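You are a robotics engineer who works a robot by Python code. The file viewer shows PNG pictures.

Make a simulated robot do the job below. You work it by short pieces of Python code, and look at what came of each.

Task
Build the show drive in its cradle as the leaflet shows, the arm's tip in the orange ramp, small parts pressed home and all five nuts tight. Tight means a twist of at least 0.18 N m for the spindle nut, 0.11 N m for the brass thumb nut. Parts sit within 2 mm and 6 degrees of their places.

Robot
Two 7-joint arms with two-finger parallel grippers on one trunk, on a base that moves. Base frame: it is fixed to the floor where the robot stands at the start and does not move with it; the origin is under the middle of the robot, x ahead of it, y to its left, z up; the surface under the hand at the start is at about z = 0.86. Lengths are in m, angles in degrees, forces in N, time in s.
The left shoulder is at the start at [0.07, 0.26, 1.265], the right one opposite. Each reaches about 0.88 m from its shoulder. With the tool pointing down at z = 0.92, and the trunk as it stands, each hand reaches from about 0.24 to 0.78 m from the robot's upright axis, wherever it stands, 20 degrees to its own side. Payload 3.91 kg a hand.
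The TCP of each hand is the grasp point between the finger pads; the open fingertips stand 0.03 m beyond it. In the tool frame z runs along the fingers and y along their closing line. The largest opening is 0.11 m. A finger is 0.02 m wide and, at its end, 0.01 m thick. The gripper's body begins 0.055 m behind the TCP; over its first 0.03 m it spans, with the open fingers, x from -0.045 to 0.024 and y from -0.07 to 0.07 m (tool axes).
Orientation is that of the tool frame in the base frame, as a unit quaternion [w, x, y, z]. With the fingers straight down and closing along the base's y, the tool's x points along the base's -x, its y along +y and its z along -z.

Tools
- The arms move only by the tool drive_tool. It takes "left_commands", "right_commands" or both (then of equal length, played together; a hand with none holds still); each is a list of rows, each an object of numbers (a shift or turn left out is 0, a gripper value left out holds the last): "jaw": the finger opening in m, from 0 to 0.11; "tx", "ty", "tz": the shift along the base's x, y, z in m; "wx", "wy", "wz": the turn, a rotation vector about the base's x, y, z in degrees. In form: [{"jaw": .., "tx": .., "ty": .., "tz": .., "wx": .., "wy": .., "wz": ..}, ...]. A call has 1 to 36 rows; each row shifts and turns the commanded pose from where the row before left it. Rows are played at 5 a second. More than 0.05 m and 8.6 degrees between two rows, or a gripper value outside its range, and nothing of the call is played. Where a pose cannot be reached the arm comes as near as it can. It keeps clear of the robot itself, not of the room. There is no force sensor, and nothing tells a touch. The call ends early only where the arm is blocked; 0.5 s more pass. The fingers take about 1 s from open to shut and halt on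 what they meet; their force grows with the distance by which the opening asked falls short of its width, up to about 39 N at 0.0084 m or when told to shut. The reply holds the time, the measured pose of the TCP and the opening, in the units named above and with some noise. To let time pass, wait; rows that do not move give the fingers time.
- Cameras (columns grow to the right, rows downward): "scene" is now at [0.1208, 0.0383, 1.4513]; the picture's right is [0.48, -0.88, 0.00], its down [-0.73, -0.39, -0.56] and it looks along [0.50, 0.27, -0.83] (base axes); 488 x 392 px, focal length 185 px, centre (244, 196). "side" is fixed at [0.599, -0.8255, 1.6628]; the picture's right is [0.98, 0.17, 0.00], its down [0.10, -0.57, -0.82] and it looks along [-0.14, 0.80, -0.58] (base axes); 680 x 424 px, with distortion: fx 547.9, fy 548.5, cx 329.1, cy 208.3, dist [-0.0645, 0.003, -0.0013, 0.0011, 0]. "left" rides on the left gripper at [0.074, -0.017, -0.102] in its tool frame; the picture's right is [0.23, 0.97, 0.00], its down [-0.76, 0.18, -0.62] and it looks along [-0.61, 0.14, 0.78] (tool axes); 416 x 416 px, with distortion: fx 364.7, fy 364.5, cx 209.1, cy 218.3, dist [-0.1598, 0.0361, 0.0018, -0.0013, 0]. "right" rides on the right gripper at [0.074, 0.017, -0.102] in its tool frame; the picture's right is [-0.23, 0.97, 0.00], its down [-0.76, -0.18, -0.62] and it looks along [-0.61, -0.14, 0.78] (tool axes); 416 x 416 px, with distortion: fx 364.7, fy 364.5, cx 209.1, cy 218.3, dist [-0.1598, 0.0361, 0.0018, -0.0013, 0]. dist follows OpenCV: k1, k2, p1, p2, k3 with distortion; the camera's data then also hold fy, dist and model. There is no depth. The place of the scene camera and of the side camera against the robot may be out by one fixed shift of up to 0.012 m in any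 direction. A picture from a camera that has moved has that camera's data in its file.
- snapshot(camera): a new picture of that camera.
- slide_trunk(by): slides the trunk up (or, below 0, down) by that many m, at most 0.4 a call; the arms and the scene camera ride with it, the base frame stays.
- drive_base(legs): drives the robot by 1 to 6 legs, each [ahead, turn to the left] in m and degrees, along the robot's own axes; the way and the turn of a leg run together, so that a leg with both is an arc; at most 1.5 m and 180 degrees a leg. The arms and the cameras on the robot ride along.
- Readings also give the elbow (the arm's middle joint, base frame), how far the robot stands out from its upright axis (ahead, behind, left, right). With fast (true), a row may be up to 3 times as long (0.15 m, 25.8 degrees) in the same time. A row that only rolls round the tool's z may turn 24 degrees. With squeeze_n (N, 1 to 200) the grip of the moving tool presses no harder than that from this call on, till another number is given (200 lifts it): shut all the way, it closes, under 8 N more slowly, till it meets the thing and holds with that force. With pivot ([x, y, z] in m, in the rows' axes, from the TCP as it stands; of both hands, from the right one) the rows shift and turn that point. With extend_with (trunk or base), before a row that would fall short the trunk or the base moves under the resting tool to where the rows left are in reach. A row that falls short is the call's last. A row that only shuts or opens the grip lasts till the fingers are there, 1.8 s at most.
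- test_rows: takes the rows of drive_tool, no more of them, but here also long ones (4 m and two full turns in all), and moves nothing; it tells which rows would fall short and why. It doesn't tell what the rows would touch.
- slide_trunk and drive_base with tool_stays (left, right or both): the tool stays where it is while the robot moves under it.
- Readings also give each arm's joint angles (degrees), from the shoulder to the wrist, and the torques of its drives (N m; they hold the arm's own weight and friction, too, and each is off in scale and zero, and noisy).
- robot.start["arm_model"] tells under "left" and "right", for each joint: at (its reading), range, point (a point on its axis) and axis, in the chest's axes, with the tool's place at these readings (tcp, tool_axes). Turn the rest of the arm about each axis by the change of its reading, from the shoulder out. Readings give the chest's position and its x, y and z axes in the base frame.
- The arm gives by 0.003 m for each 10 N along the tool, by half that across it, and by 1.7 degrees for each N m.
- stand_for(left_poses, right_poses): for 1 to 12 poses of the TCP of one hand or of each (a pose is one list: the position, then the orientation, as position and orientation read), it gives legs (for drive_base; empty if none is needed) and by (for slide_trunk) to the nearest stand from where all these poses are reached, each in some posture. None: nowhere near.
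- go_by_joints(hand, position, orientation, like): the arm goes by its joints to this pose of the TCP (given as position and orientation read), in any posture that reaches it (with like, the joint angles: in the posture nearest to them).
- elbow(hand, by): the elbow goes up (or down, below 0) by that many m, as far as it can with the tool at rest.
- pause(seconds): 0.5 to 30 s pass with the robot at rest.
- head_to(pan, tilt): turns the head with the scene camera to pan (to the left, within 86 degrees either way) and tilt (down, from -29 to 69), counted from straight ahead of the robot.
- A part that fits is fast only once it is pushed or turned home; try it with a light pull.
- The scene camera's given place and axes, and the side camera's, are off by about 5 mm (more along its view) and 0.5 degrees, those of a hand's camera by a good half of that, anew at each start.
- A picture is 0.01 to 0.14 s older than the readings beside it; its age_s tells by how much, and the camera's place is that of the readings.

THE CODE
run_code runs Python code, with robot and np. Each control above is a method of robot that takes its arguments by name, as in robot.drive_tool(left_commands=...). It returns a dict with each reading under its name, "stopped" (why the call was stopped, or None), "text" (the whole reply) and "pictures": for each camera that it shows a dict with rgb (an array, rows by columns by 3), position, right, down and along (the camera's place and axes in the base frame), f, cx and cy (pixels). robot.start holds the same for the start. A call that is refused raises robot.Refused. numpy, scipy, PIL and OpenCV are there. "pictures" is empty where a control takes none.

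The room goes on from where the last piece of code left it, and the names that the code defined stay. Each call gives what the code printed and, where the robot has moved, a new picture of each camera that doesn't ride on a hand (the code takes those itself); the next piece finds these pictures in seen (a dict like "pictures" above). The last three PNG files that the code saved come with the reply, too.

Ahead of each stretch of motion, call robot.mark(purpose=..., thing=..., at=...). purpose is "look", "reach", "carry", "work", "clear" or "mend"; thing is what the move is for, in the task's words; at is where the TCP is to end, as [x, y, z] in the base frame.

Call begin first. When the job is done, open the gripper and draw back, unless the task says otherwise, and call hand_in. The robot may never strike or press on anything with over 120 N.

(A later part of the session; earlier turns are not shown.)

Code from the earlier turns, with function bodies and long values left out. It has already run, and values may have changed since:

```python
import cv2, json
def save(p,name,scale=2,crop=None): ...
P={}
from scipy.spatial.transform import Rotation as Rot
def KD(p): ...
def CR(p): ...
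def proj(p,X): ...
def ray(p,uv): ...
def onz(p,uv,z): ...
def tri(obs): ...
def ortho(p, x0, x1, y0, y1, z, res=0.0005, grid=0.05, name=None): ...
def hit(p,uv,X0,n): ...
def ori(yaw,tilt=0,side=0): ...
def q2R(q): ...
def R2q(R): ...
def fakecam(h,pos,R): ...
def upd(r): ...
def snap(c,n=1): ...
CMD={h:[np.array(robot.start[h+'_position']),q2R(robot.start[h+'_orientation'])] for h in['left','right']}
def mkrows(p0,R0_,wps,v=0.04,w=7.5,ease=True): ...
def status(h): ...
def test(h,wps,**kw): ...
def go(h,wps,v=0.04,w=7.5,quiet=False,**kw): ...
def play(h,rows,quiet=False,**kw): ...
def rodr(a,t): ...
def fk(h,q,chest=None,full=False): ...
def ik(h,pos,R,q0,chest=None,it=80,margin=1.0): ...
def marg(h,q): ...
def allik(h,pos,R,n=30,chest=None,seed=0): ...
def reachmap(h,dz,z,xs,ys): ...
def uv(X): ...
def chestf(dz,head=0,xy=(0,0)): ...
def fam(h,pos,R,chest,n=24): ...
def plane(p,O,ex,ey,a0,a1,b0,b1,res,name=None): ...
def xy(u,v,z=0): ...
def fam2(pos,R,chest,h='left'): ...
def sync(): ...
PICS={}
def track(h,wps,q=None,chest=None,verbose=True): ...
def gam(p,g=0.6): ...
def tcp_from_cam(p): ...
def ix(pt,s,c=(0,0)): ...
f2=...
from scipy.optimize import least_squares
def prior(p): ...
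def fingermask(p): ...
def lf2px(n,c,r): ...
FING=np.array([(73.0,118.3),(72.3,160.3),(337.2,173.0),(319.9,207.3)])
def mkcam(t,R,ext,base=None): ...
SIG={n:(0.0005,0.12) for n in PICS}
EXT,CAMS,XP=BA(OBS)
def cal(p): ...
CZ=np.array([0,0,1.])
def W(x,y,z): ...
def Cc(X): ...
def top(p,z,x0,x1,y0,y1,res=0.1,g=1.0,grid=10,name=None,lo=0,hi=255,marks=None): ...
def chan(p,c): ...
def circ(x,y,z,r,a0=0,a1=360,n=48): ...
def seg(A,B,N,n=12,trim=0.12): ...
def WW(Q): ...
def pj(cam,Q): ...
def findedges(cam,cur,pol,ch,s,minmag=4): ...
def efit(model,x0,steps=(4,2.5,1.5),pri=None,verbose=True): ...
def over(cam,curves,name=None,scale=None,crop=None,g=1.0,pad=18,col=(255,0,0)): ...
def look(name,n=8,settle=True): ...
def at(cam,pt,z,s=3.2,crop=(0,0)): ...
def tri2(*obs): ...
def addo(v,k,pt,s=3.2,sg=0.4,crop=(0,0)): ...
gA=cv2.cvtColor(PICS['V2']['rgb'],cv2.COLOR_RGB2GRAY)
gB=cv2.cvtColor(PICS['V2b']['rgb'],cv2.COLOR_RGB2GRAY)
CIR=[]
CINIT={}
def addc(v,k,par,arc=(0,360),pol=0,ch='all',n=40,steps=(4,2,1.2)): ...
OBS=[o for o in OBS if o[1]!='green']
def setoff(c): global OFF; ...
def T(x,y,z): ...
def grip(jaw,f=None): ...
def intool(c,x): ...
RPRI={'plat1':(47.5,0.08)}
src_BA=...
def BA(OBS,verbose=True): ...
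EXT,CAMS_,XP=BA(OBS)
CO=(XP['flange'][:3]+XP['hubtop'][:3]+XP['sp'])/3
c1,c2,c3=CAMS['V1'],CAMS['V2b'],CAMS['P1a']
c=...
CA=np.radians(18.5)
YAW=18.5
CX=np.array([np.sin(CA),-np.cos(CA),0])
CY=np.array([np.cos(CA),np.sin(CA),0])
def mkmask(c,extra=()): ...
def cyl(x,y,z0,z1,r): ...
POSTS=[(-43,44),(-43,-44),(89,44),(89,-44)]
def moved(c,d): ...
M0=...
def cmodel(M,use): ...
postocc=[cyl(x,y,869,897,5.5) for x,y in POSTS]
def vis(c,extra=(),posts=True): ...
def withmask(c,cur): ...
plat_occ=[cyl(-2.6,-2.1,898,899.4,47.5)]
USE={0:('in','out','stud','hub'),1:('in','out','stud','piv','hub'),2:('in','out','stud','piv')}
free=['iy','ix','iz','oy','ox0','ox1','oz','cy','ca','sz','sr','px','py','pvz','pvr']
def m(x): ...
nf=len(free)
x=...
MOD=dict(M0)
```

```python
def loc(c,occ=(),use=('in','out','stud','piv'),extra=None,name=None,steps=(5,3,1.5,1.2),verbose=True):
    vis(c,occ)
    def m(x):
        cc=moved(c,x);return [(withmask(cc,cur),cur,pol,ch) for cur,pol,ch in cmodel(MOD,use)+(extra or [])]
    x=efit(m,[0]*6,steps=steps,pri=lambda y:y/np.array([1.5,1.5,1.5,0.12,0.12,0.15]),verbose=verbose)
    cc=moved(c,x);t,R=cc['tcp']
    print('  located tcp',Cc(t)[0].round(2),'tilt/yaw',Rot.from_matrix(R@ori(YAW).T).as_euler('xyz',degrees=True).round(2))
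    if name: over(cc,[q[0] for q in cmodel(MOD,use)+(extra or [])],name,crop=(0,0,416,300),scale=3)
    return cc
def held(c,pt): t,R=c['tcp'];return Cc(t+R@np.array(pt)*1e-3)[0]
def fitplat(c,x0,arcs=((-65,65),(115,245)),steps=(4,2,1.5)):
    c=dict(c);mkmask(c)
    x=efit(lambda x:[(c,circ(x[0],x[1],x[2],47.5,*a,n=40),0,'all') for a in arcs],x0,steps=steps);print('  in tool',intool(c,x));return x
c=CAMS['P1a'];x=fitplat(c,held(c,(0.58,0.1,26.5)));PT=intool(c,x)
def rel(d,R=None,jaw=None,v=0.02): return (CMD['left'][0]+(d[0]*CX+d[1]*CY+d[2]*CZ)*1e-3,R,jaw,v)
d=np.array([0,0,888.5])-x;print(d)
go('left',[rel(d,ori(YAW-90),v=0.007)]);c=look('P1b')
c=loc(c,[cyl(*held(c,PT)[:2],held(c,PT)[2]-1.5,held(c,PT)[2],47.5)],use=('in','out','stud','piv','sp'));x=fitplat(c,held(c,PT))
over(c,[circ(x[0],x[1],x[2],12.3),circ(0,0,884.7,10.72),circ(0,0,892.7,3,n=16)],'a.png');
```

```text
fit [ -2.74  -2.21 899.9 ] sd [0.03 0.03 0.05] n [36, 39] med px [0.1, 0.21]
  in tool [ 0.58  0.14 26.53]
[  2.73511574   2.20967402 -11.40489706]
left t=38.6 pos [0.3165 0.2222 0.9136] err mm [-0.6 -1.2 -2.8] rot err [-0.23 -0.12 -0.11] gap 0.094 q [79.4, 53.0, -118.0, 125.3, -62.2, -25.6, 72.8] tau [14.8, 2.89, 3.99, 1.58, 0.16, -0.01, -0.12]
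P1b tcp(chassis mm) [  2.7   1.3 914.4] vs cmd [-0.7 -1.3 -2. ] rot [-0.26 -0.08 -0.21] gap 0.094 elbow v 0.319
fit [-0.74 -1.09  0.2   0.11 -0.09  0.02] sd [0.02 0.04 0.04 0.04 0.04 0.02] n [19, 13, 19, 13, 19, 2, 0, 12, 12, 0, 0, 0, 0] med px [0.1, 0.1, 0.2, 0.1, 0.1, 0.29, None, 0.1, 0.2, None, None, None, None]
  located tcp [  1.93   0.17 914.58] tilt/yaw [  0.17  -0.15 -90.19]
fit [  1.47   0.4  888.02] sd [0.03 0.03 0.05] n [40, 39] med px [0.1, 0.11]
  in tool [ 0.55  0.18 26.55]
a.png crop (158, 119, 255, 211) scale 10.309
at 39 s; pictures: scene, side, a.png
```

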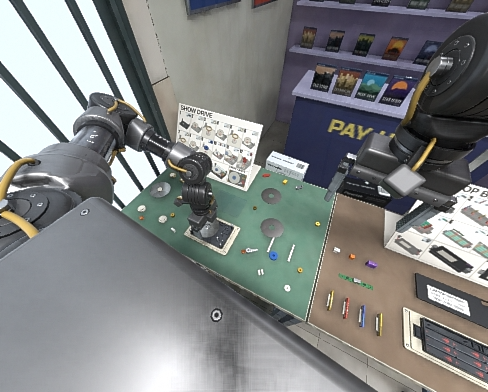

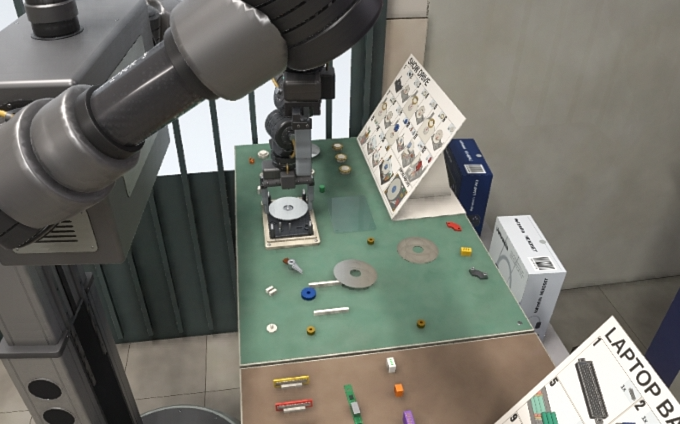

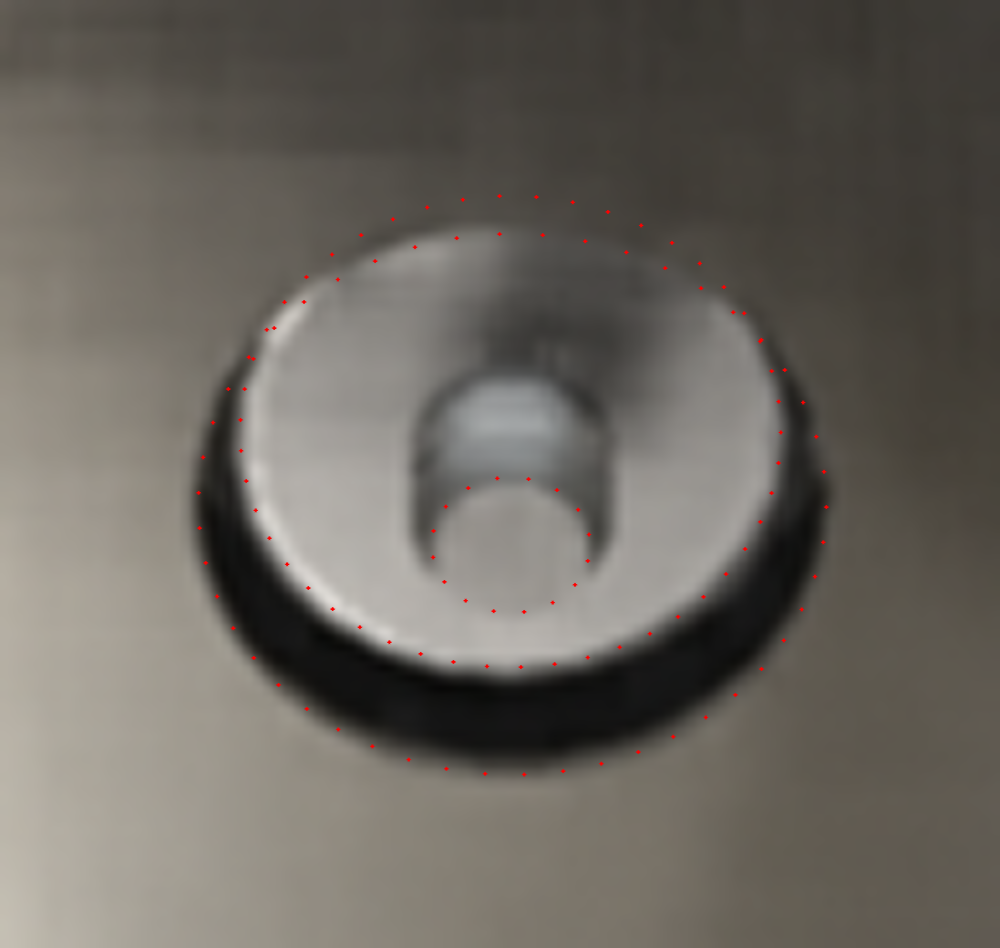

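```python
def platstat(name,show=True):
    c=look(name);h=held(c,PT)
    c=loc(c,[cyl(h[0],h[1],h[2]-1.5,h[2],47.5)],verbose=False);CAMS[name]=c;x=fitplat(c,held(c,PT))
    if show: over(c,[circ(x[0],x[1],x[2],12.3),circ(0,0,884.7,10.72),circ(0,0,892.7,3,n=16)],'a.png')
    return c,x
go('left',[rel((-1.1,-0.35,-1)),rel((-1.1,-0.35,-7),v=0.004)]);c,x=platstat('P1c')
```

```text
left t=40.0 pos [0.3156 0.2233 0.908 ] err mm [-0.8 -1.  -1.4] rot err [-0.09  0.07 -0.27] gap 0.094 q [78.2, 52.9, -118.1, 124.2, -61.3, -26.1, 71.6] tau [14.84, 3.55, 4.25, 2.0, 0.16, -0.12, -0.1]
P1c tcp(chassis mm) [  2.1   0.3 907.5] vs cmd [-1.  -1.9 -1.9] rot [-0.23 -0.01 -0.33] gap 0.094 elbow v 0.318
  located tcp [  1.1    0.11 907.56] tilt/yaw [ -0.37  -0.45 -90.25]
fit [  0.81   0.07 880.69] sd [0.03 0.03 0.07] n [38, 39] med px [0.4, 0.2]
  in tool [ 0.43  0.19 26.87]
a.png crop (158, 123, 255, 212) scale 10.309
at 41 s; pictures: scene, side, a.png
```

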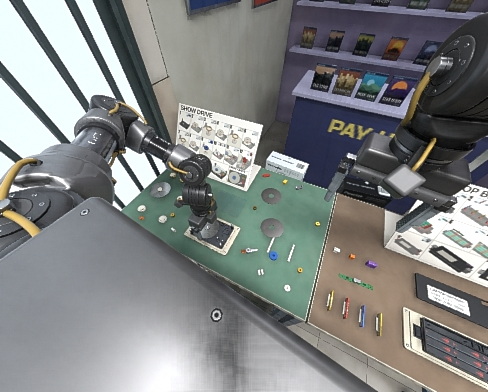

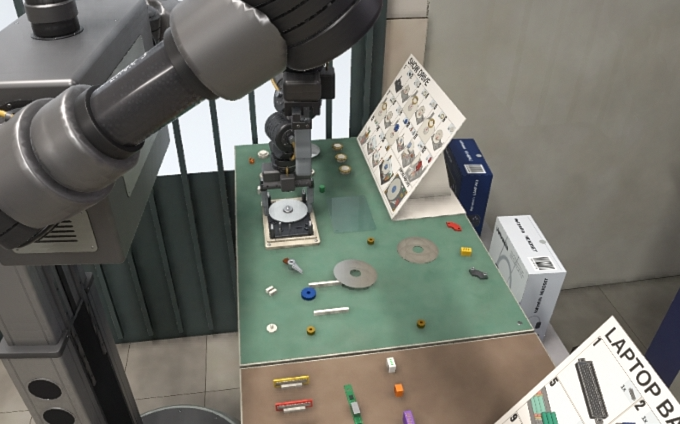

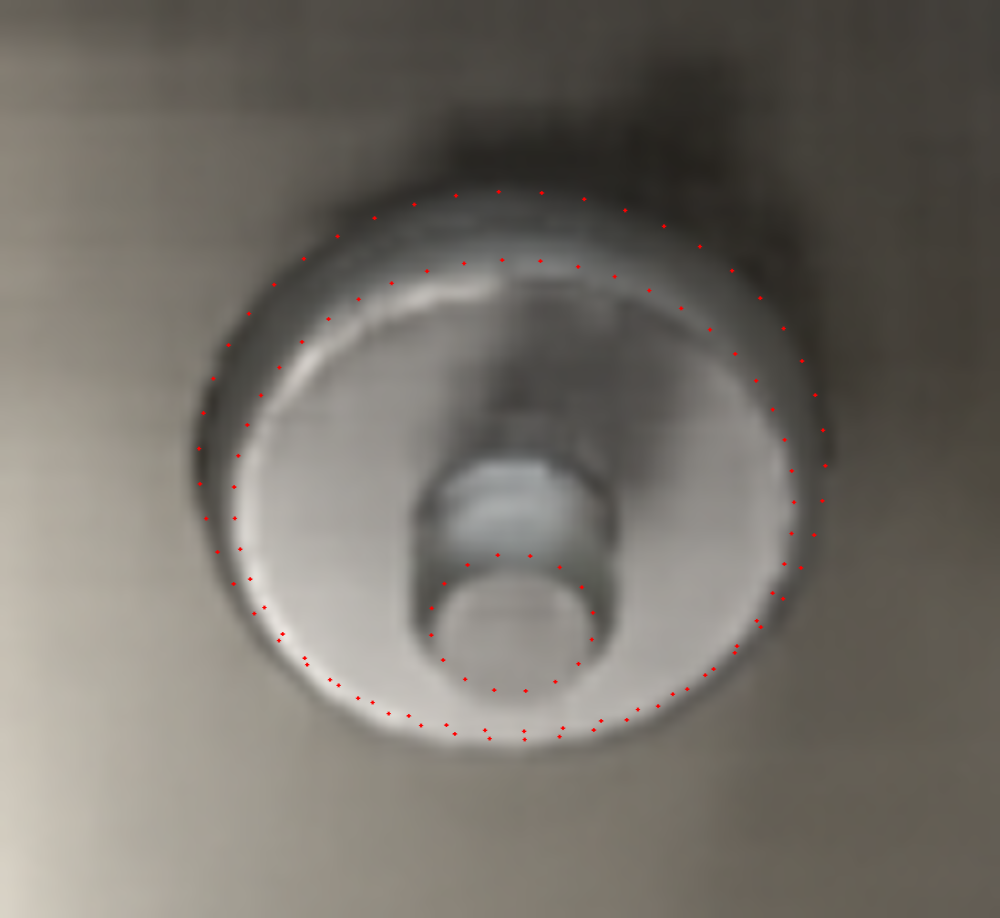

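```python
go('left',[rel((-0.3,0,-5.6),v=0.004)]);c,x=platstat('P1d',False)
over(c,[q[0] for q in cmodel(MOD,('in','out','stud','piv','sp','hub'))],'b.png',crop=(0,0,416,300),scale=3)
robot.mark(purpose='clear',thing='platter 1',at=W(0,0,955).tolist())
grip(0.104)
```

```text
left t=41.2 pos [0.3147 0.2244 0.9029] err mm [-1.6 -0.2 -0.9] rot err [-0.16 -0.03 -0.11] gap 0.094 q [77.5, 52.9, -118.0, 123.6, -60.6, -26.4, 70.8] tau [14.0, 4.15, 3.38, 1.51, 0.08, -0.14, -0.1]
P1d tcp(chassis mm) [  0.9   0.2 903.3] vs cmd [-1.4 -1.2 -0.5] rot [-0.19 -0.06 -0.18] gap 0.094 elbow v 0.317
  located tcp [  0.41   0.17 903.12] tilt/yaw [ -0.32  -0.46 -90.21]
fit [  0.2    0.15 876.15] sd [0.03 0.04 0.06] n [40, 39] med px [0.29, 0.12]
  in tool [ 0.38  0.2  26.97]
b.png crop (0, 0, 416, 300) scale 3
left t=42.3 pos [0.3148 0.2244 0.9029] err mm [-1.5 -0.2 -0.9] rot err [-0.16 -0.03 -0.11] gap 0.1041 q [77.5, 52.9, -118.0, 123.6, -60.6, -26.4, 70.8] tau [14.37, 4.12, 2.91, 1.72, -0.11, 0.02, -0.04]
at 42 s; pictures: scene, side, b.png
```

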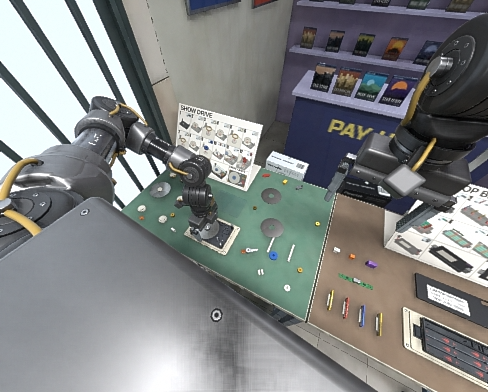

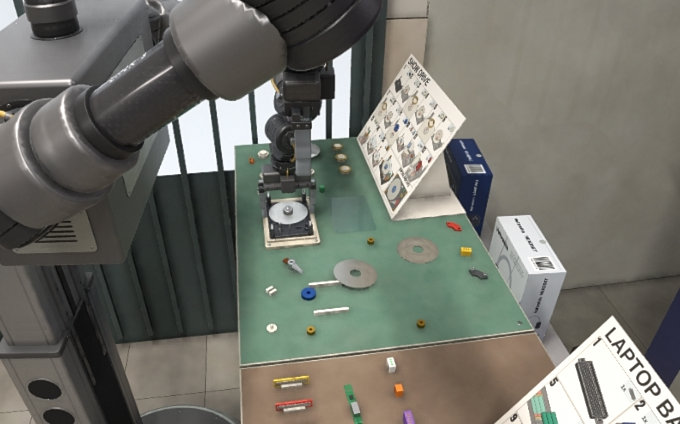

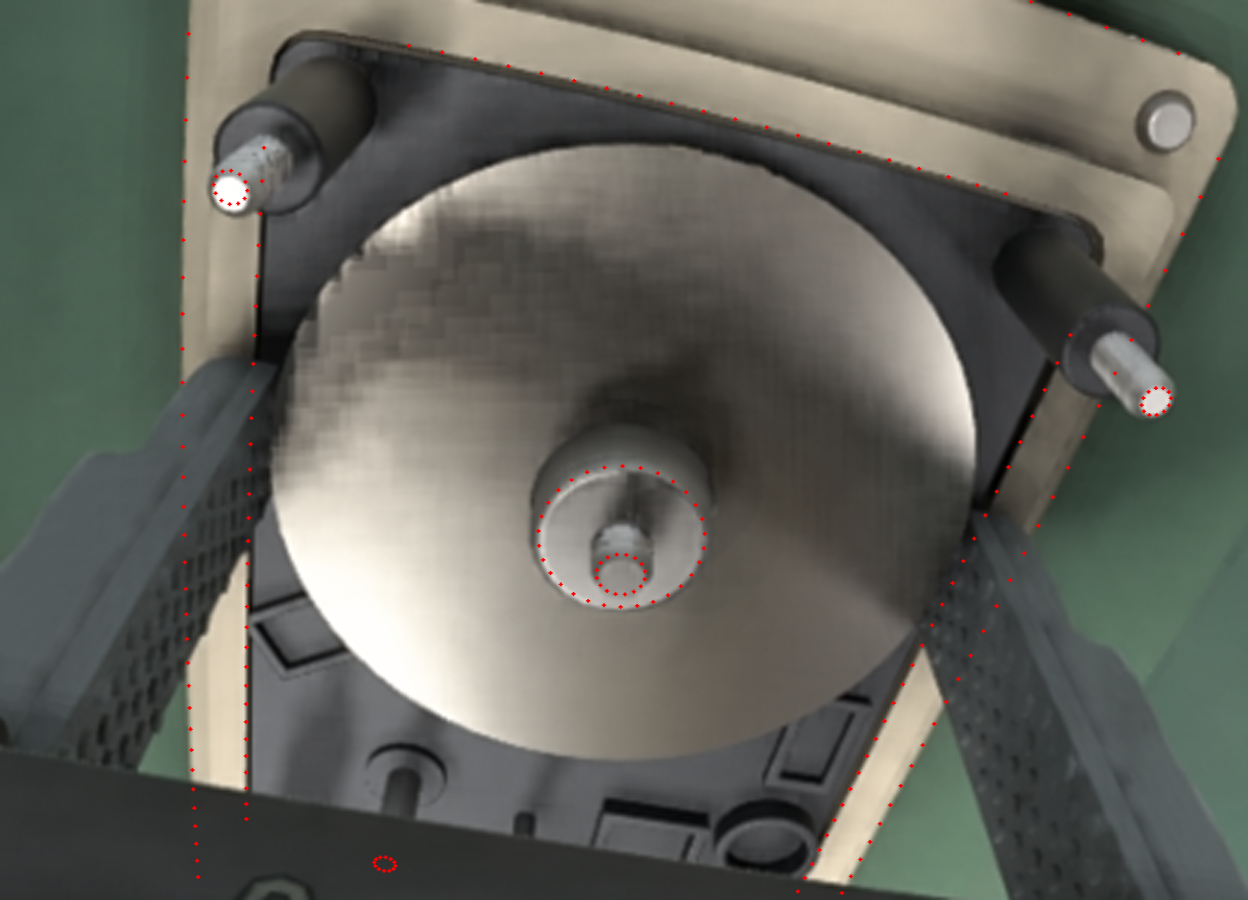

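```python
CSH=np.array([0.,0.,0.])   # cradle against chassis: dx, dy, angle
def shift(cur,s):
    Q,T_,N=cur;a=np.radians(s[2]);Rz=np.array([[np.cos(a),-np.sin(a),0],[np.sin(a),np.cos(a),0],[0,0,1]]);o=np.array([23,0,0])
    return ((Q-o)@Rz.T+o+[s[0],s[1],0],T_@Rz.T,N@Rz.T)
def fullmodel(s,use,extra):
    return [(shift(cur,s),pol,ch) for cur,pol,ch in cmodel(MOD,[u for u in use if u in('in','out')])]+cmodel(MOD,[u for u in use if u not in('in','out')])+(extra or [])
def loc(c,occ=(),use=('in','out','stud','piv'),extra=None,name=None,steps=(5,3,1.5,1.2),verbose=False,cs=0.3):
    global CSH
    vis(c,occ)
    def m(x):
        cc=moved(c,x);return [(withmask(cc,cur),cur,pol,ch) for cur,pol,ch in fullmodel(x[6:],use,extra)]
    x=efit(m,[0]*6+list(CSH),steps=steps,pri=lambda y:np.r_[y[:6]/np.array([1.5,1.5,1.5,0.07,0.07,0.1]),(y[6:]-CSH)/np.array([cs,cs,cs/2])],verbose=verbose)
    cc=moved(c,x);t,R=cc['tcp'];CSH=x[6:].copy();cc['d']=x[:6]
    print('  located tcp',Cc(t)[0].round(2),'tilt/yaw',Rot.from_matrix(R@ori(YAW).T).as_euler('xyz',degrees=True).round(2),'d',x[:6].round(2),'cradle',CSH.round(2))
    if name: over(cc,[q[0] for q in fullmodel(CSH,use,extra)],name,crop=(0,0,416,300),scale=3)
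    return cc
c=look('P1e',settle=False)
c=loc(c,[circ(0,0,874,47.5)[0][list(range(0,12))+list(range(36,48))]+[20,0,0]][:0],use=('in','out','stud','sp','hub'),name='b.png',verbose=True)
x=fitplat(c,(0,0,874))
```

```text
P1e tcp(chassis mm) [  1.    0.3 903.3] vs cmd [-1.4 -1.2 -0.5] rot [-0.16 -0.05 -0.19] gap 0.1041 elbow v 0.317
fit [-0.79 -0.07 -0.34  0.07 -0.14 -0.15 -0.42  0.32 -0.19] sd [0.03 0.03 0.04 0.04 0.1  0.04 0.04 0.1  0.04] n [17, 17, 20, 14, 15, 4, 0, 12, 12, 0, 0, 10, 25] med px [0.09, 0.0, 0.1, 0.07, 0.1, 0.19, None, 0.1, 0.18, None, None, 0.6, 0.3]
  located tcp [  0.19   0.19 902.93] tilt/yaw [  0.19  -0.09 -90.33] d [-0.79 -0.07 -0.34  0.07 -0.14 -0.15] cradle [-0.42  0.32 -0.19]
b.png crop (0, 0, 416, 300) scale 3
fit [ -0.24   0.31 873.92] sd [0.02 0.03 0.04] n [40, 40] med px [0.1, 0.1]
  in tool [ 0.51  0.04 29.01]
at 42 s; pictures: b.png
```

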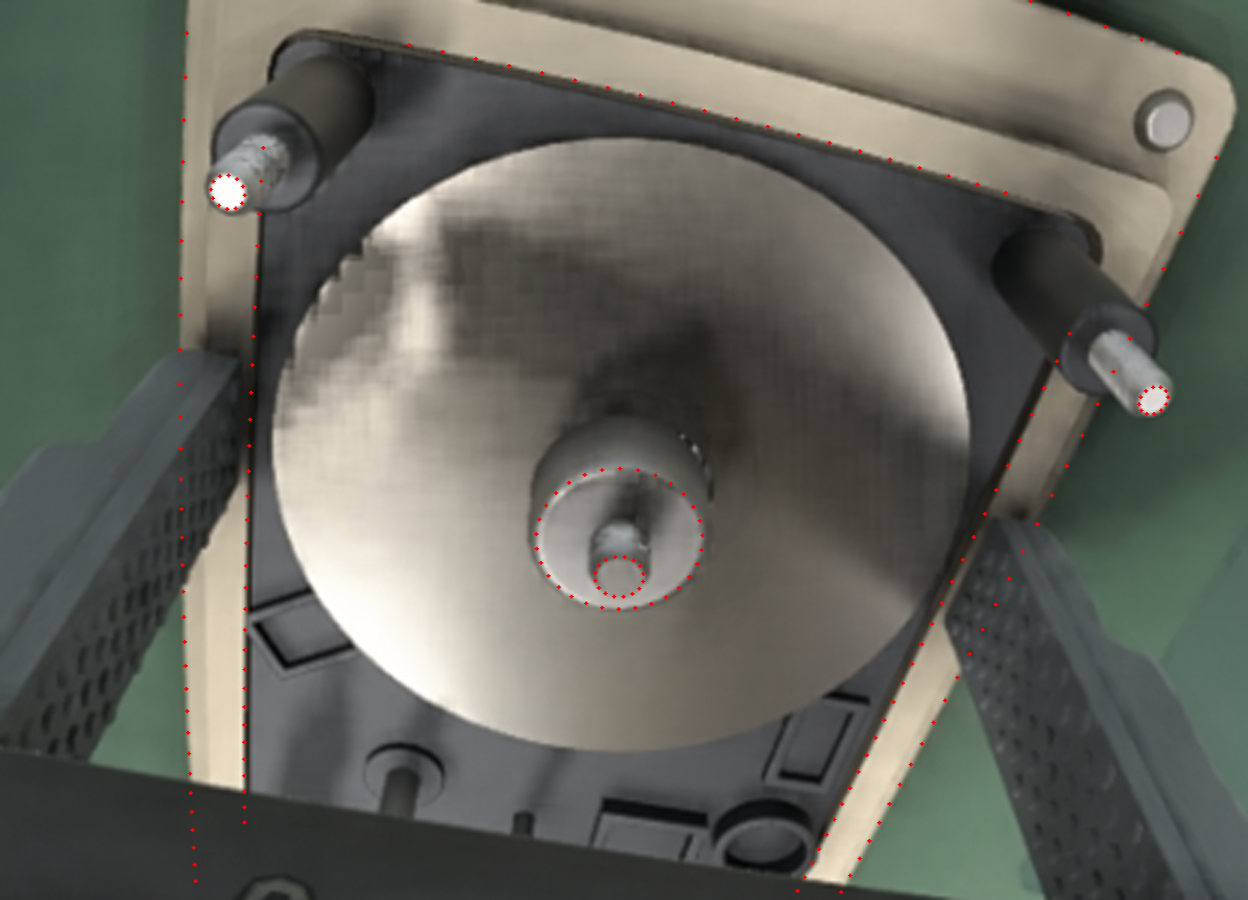

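```python
for n in ['H1','H2','G1','G1c']: CAMS[n]=CAMS.get(n) if n in CAMS_ else cal(PICS[n]); mkmask(CAMS[n])
h2,g1,g1c=CAMS['H2'],CAMS['G1'],CAMS['G1c']
g=at(h2,(1241,573),869.5);print(g)
for z in [868,869.5,871]:
    s=efit(lambda x:[(h2,circ(x[0],x[1],z,x[2]),-1,'rb'),(h2,circ(x[0],x[1],z,x[3]),1,'rb')],[g[0],g[1],16.2,12.3],steps=(5,3,1.5))
s2=efit(lambda x:[(c,cu,pol,'rb') for c in(h2,g1c) for cu,pol in[(circ(x[0],x[1],x[4],x[2]),-1),(circ(x[0],x[1],x[4],x[3]),1)]],list(s)+[871],steps=(5,3,1.5))
over(h2,[circ(s[0],s[1],871,s[2]),circ(s[0],s[1],871,s[3])],'a.png');
# scene camera: the three spacers and other parts
C1=PICS['C1'];top(C1,868,-420,420,-150,460,0.7,grid=50,name='b.png');top(PICS['LB'] if 0 else CAMS['LB'],868,-400,-100,100,300,0.3,grid=50,name='c.png');
```

```text
[-190.75156392  174.96158036  869.5       ]
fit [-189.27  176.02   16.72   12.41] sd [0.05 0.04 0.04 0.04] n [25, 34] med px [0.07, 0.11]
fit [-189.99  174.93   16.57   12.3 ] sd [0.05 0.04 0.04 0.04] n [25, 34] med px [0.07, 0.1]
fit [-190.71  173.83   16.42   12.19] sd [0.05 0.03 0.04 0.04] n [25, 34] med px [0.08, 0.1]
fit [-189.53  175.58   16.67   12.38  868.59] sd [0.13 0.2  0.04 0.03 0.25] n [25, 34, 6, 10] med px [0.1, 0.1, 0.1, 0.09]
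a.png crop (339, 135, 416, 221) scale 11.628
at 42 s; pictures: a.png, b.png, c.png
```

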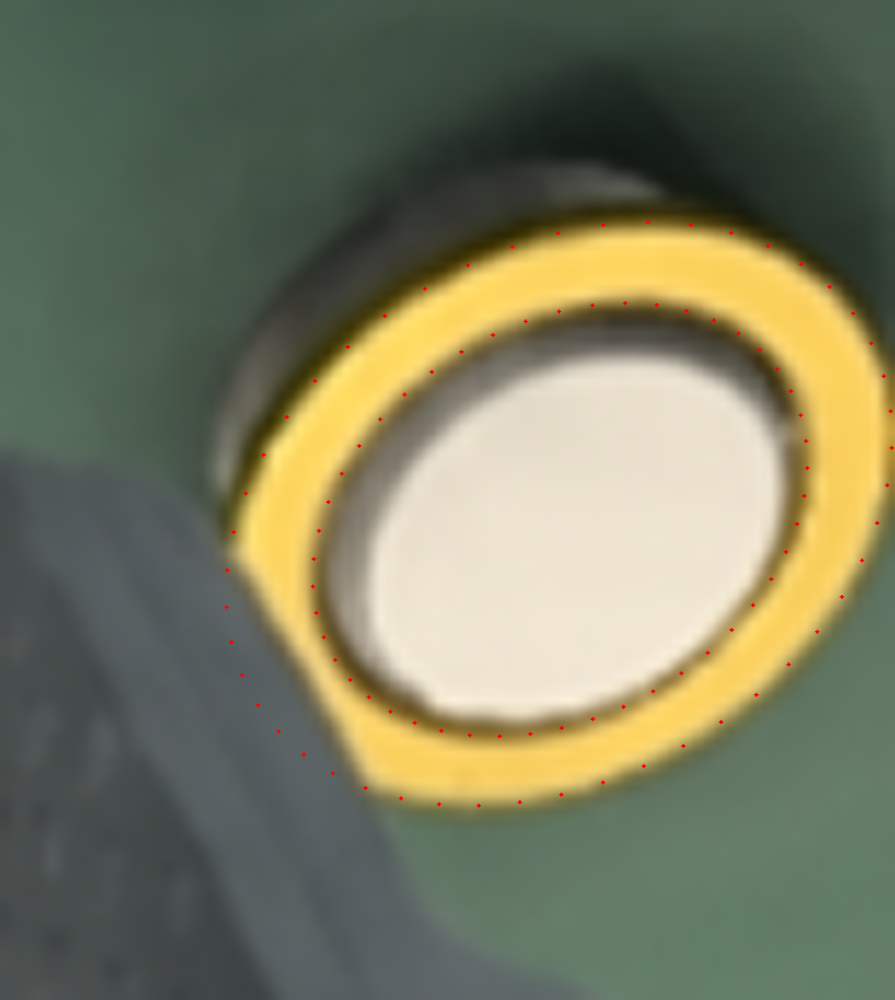

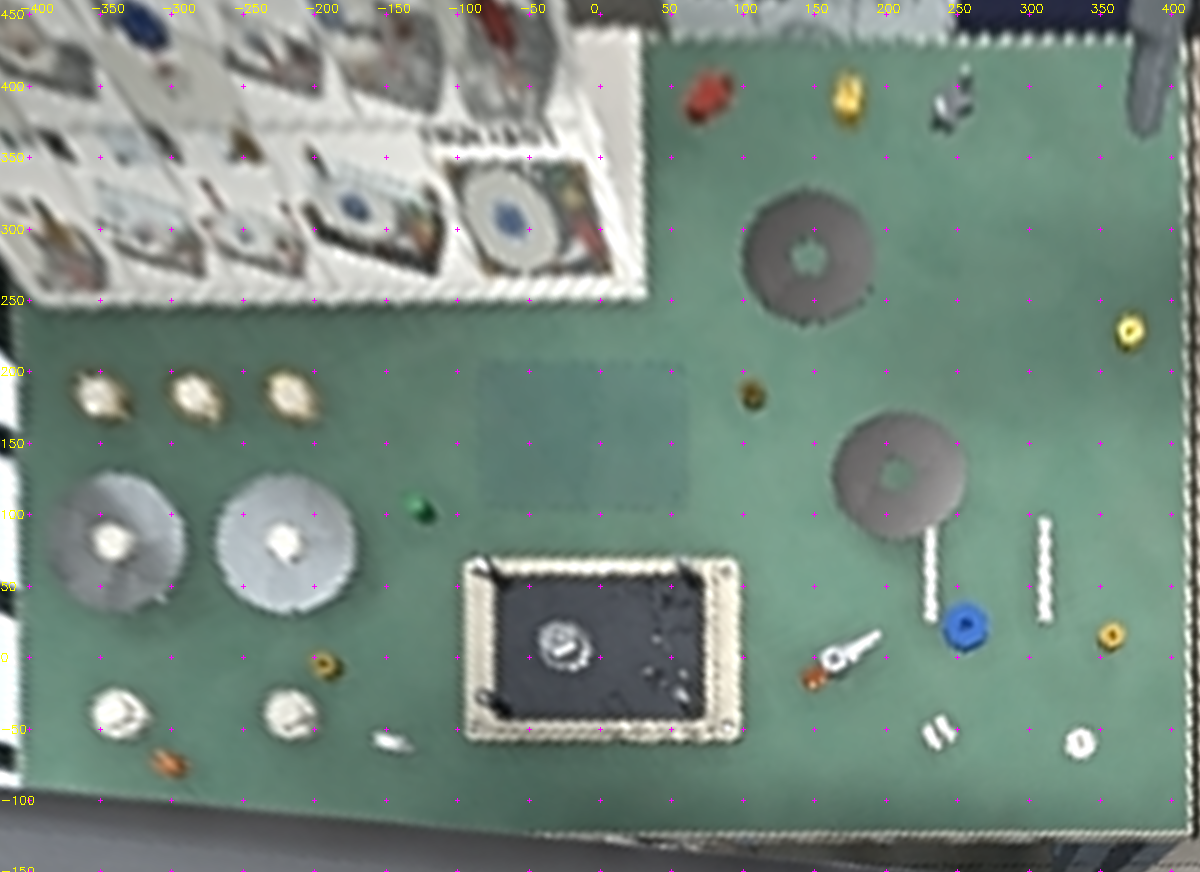

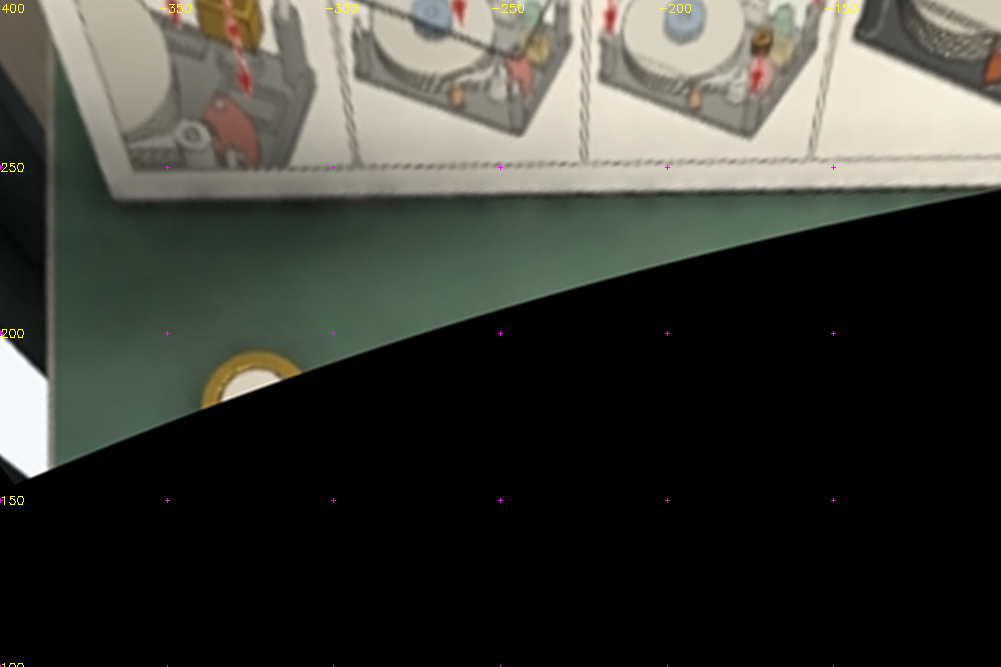

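```python
OFF=np.array([-0.8,-1.3,-1.3])*1e-3
Y90=ori(YAW-90)
robot.mark(purpose='reach',thing='spacer 1',at=W(-190,175,897).tolist())
wps=[(T(0,0,925),None,None,0.025),(T(-8,10,952),None),(T(-70,70,952),None,0.05),(T(-180,165,935),None),(T(-190,175,914),None,None,0.025)]
track('left',wps)
go('left',wps);c=look('S1a');mkmask(c)
def ringm(c,x,y,z,ro,ri): return [(c,circ(x,y,z,ro),-1,'rb'),(c,circ(x,y,z,ri),1,'rb')]
s=efit(lambda x:ringm(c,x[0],x[1],869.5,x[2],x[3]),[-190,175,16.5,12.3],steps=(7,3,1.5))
s2=efit(lambda x:ringm(c,*x)+ringm(h2,*x),[s[0],s[1],869.5,16.5,12.3],steps=(4,2,1.5))
over(c,[circ(*s2[:4]),circ(*s2[:3],s2[4])],'a.png',pad=30);save(gam(c,0.8),'l.png',2.5,(0,0,416,310))
```

```text
[0.371 0.111 0.926] True [  81.   54. -118.  127.  -64.  -25.   74.] max elbow v 0.324
[0.381 0.119 0.953] True [  85.   56. -117.  128.  -66.  -21.   74.] max elbow v 0.332
[0.442 0.18  0.953] True [  87.   61. -116.  113.  -64.  -12.   55.] max elbow v 0.356
[0.538 0.289 0.936] True [  86.   59. -118.   79.  -59.    4.   28.] max elbow v 0.359
[0.548 0.299 0.915] True [  83.   56. -118.   73.  -57.    6.   25.] max elbow v 0.335
left t=45.2 pos [0.4204 0.4604 0.9137] err mm [-0.4 -0.9 -1.6] rot err [-0.07 -0.09 -0.11] gap 0.0561 q [82.9, 56.7, -117.3, 73.3, -56.7, 5.4, 24.4] tau [18.3, 2.87, 4.7, -1.95, 0.03, 0.05, -0.06]
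S1a tcp(chassis mm) [-192.   175.1  915.1] vs cmd [-1.4  0.6 -0.2] rot [-0.12 -0.11 -0.14] gap 0.0524 elbow v 0.338
fit [-190.22  175.23   16.54   12.31] sd [0.02 0.02 0.02 0.02] n [48, 48] med px [0.1, 0.2]
fit [-189.94  175.29  869.05   16.59   12.33] sd [0.04 0.03 0.07 0.02 0.02] n [48, 48, 26, 34] med px [0.1, 0.2, 0.2, 0.2]
a.png crop (139, 86, 272, 211) scale 7.519
at 46 s; pictures: scene, side, a.png, l.png
```

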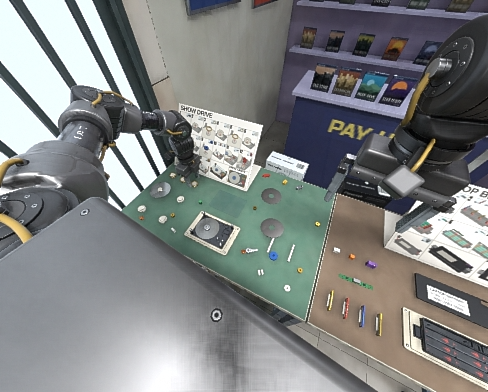

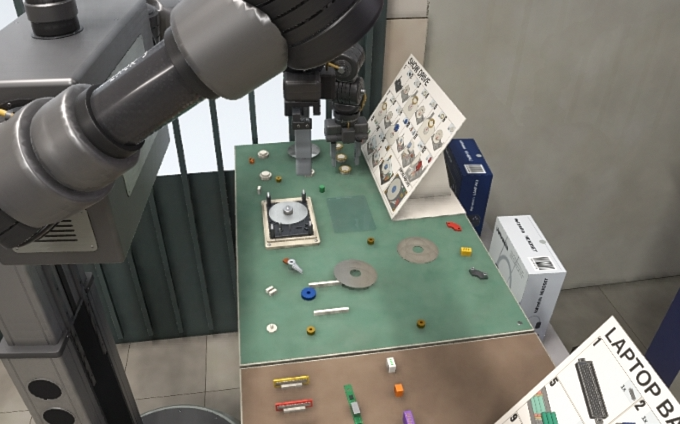

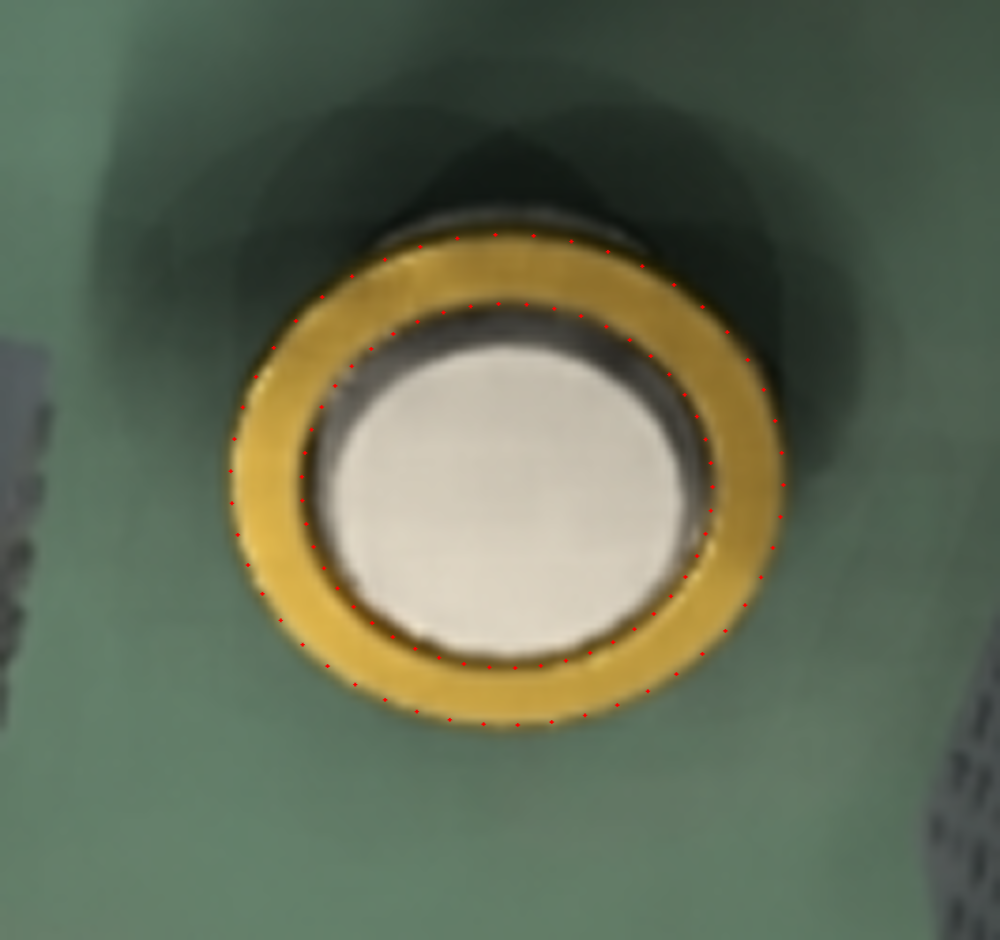

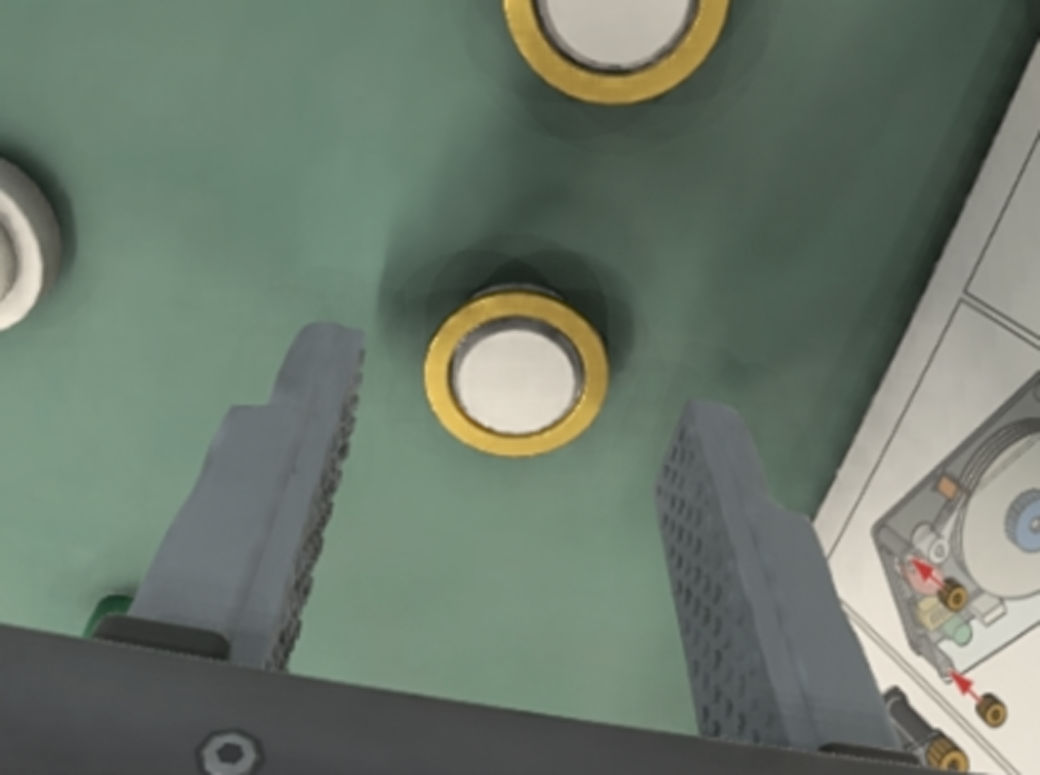

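```python
def fitring(c,x0,steps=(5,3,1.5),verbose=True):
    c=dict(c);mkmask(c);x=efit(lambda x:ringm(c,x[0],x[1],x[2],16.5,12.28),x0,steps=steps,verbose=verbose);print('  ring',x.round(2),'in tool',intool(c,x));return x
x=fitring(c,(-190.3,175.2,869.6));tcp=Cc(c['tcp'][0])[0]
d=x+[0,0,27.2]-tcp;print(d)
go('left',[rel(d,jaw=0.044,v=0.01)]);c=look('S1b');x=fitring(c,x)
```

```text
fit [-190.42  175.19  869.88] sd [0.08 0.03 0.15] n [48, 48] med px [0.1, 0.2]
  ring [-190.42  175.19  869.88] in tool [-1.41  0.07 45.26]
[  1.52970869   0.11980849 -18.05874903]
left t=46.7 pos [0.4218 0.459  0.8947] err mm [ 0.4 -0.9 -2.5] rot err [-0.16 -0.03  0.05] gap 0.044 q [80.4, 55.3, -117.1, 71.0, -54.9, 5.6, 24.2] tau [19.48, 4.5, 4.39, -1.29, 0.06, -0.14, -0.06]
S1b tcp(chassis mm) [-188.7  176.1  895.2] vs cmd [ 0.  -0.7 -2.1] rot [-0.14 -0.1  -0.01] gap 0.044 elbow v 0.331
fit [-189.83  175.44  868.04] sd [0.08 0.03 0.14] n [48, 48] med px [0.19, 0.2]
  ring [-189.83  175.44  868.04] in tool [ 1.17 -0.67 27.13]
at 47 s; pictures: scene, side
```

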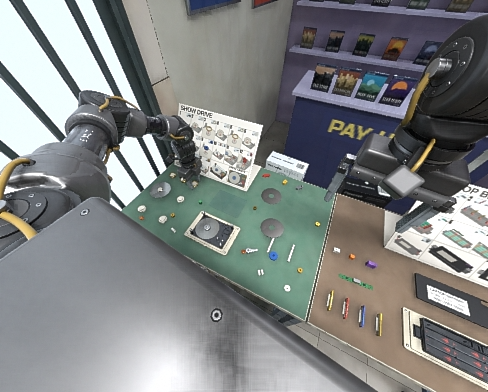

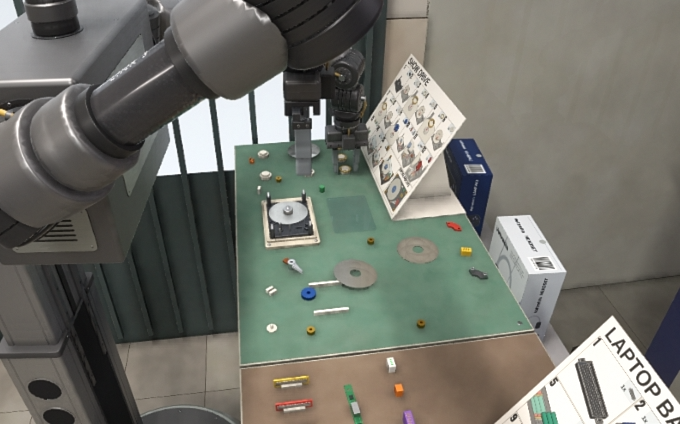

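```python
grip(0.02,15)
robot.mark(purpose='carry',thing='spacer 1',at=W(1,0,903).tolist())
p0=CMD['left'][0].copy()
OFF=np.array([-0.8,-1.2,-1.5])*1e-3
wps=[(p0+[0,0,0.01],None,None,0.01),(p0+[0,0,0.03],None,None,0.03),(T(-150,140,948),None),(T(-10,10,950),None),(T(1.2,0,940),None),(T(1.2,0,919),None,None,0.012)]
go('left',wps);c=look('S1c')
RT=np.array([1.17,0,27.13]);h=held(c,RT)
def platocc(z): return []
c=loc(c,[cyl(h[0],h[1],h[2]-2.5,h[2],16.5)],use=('in','out','stud','piv','sp'),name='b.png');x=fitring(c,held(c,RT))
over(c,[circ(*x,12.3),circ(*x,16.5),circ(0,0,884.7,10.72),circ(0,0,892.7,3,n=16)],'a.png');
```

```text
left t=48.3 pos [0.4215 0.4594 0.8951] err mm [ 0.1 -0.5 -2.1] rot err [-0.16 -0.03  0.05] gap 0.0324 q [80.4, 55.4, -117.1, 71.0, -54.9, 5.6, 24.2] tau [18.46, 4.01, 4.13, -1.81, 0.14, 0.0, -0.06]
left t=51.2 pos [0.3149 0.2233 0.9176] err mm [-0.6 -1.  -2.9] rot err [-0.16 -0.03 -0.11] gap 0.0324 q [79.8, 53.4, -117.5, 126.1, -63.1, -25.3, 73.4] tau [15.5, 3.79, 3.99, 1.46, 0.17, 0.01, -0.1]
S1c tcp(chassis mm) [  1.2   1.2 917.5] vs cmd [ 0.3 -0.8 -3. ] rot [-0.18 -0.04 -0.03] gap 0.0324 elbow v 0.321
  located tcp [ -0.01   0.22 918.01] tilt/yaw [  0.2   -0.17 -90.29] d [-1.18 -0.99  0.53  0.01 -0.17 -0.25] cradle [-0.41  0.17 -0.23]
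b.png crop (0, 0, 416, 300) scale 3
fit [ -1.64   0.24 891.34] sd [0.09 0.03 0.16] n [31, 48] med px [0.21, 0.11]
  ring [ -1.64   0.24 891.34] in tool [ 1.74 -0.05 26.66]
a.png crop (148, 110, 266, 217) scale 8.475
at 52 s; pictures: scene, side, b.png, a.png
```

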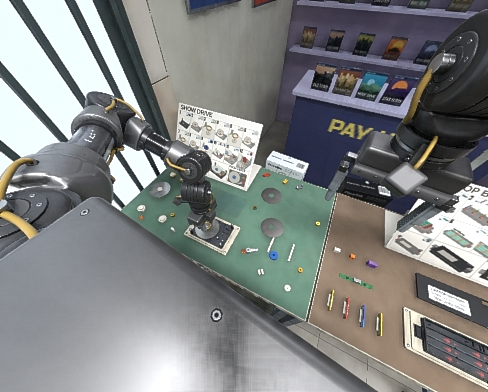

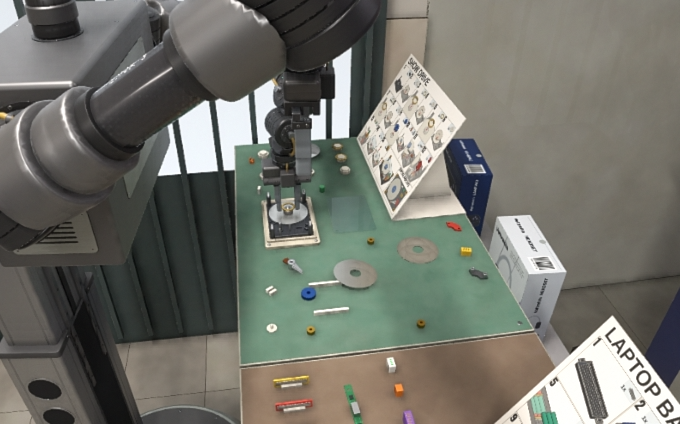

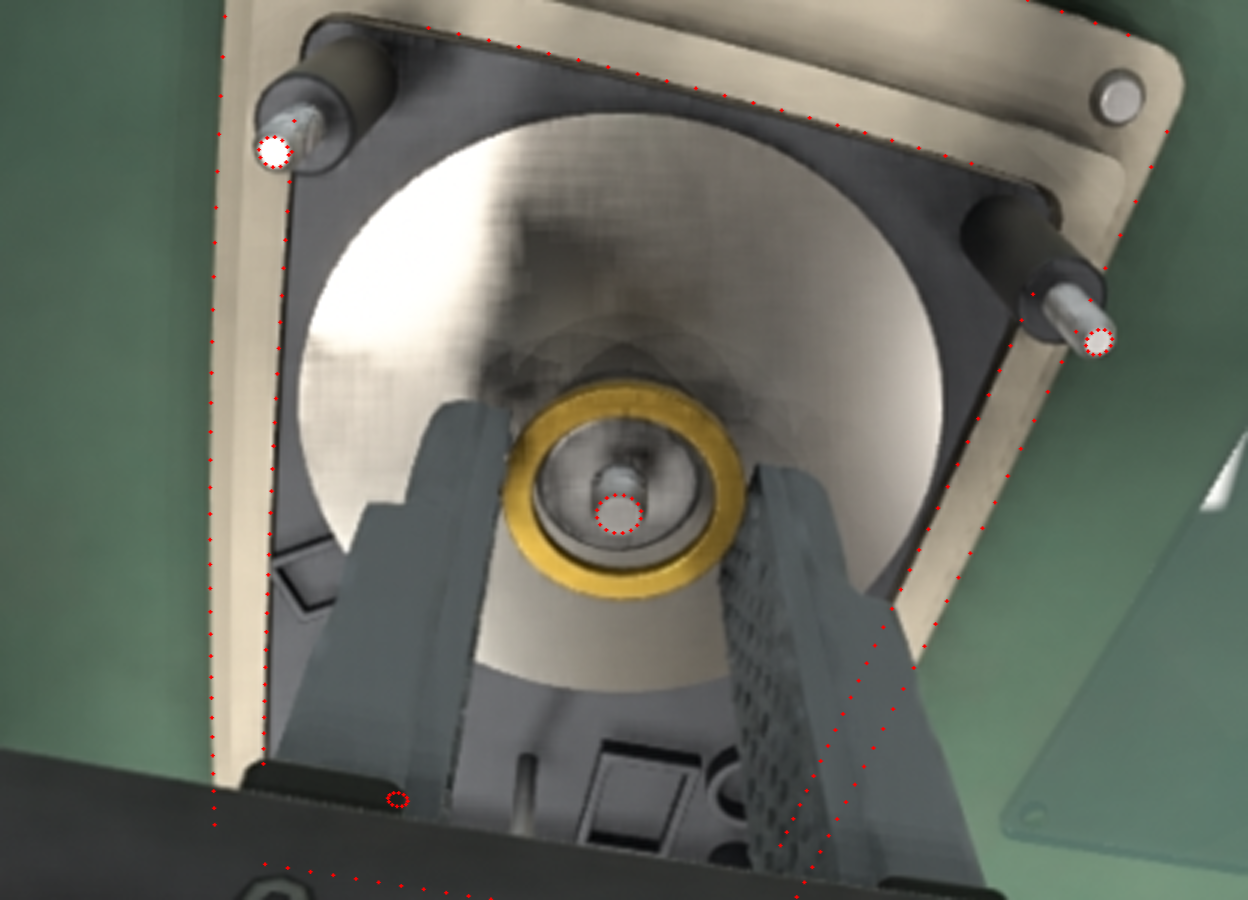

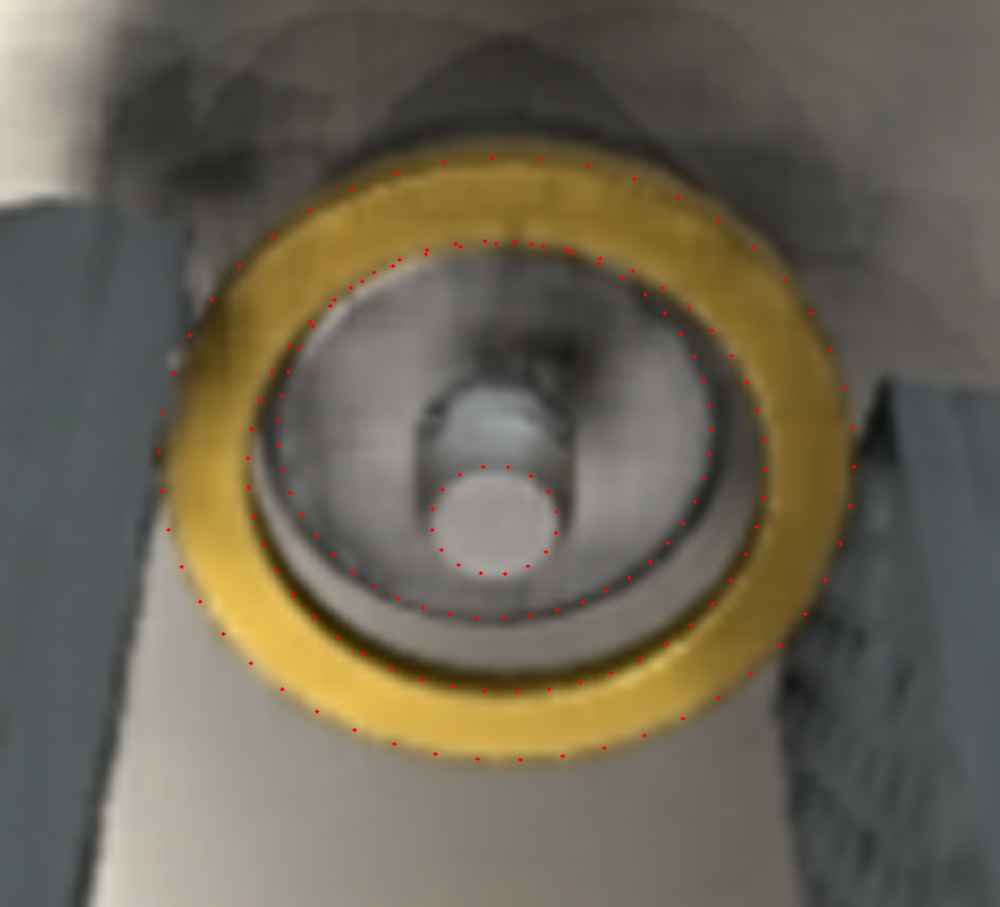

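```python
def ringstat(name,use=('in','out','stud','sp')):
    c=look(name);h=held(c,RT)
    c=loc(c,[cyl(h[0],h[1],h[2]-2.5,h[2],16.5)],use=use);CAMS[name]=c;x=fitring(c,held(c,RT),verbose=False)
    over(c,[circ(*x,12.3),circ(*x,16.5),circ(0,0,884.7,10.72),circ(0,0,892.7,3,n=16)],'a.png',scale=6);return c,x
RT=np.array([1.5,0,26.9])
go('left',[rel((1.3,-0.2,-1.5)),rel((1.3,-0.2,-13.4),v=0.004)]);c,x=ringstat('S1d')
```

```text
left t=52.8 pos [0.3157 0.2212 0.9058] err mm [-0.1 -1.8 -1.3] rot err [-0.16 -0.03  0.14] gap 0.0324 q [78.0, 53.0, -117.4, 124.6, -61.8, -26.3, 72.2] tau [15.48, 3.48, 3.36, 1.84, 0.01, 0.03, -0.02]
S1d tcp(chassis mm) [  3.5   0.8 906.3] vs cmd [ 0.5 -1.8 -0.8] rot [-0.19 -0.04  0.01] gap 0.0324 elbow v 0.322
  located tcp [  2.19   0.39 906.19] tilt/yaw [  0.06  -0.18 -89.5 ] d [-1.33 -0.45 -0.1   0.01 -0.03  0.49] cradle [0.06 1.32 0.57]
  ring [  0.09   0.37 880.14] in tool [ 2.18 -0.   26.04]
a.png crop (148, 109, 266, 217) scale 6
at 53 s; pictures: scene, side, a.png
```

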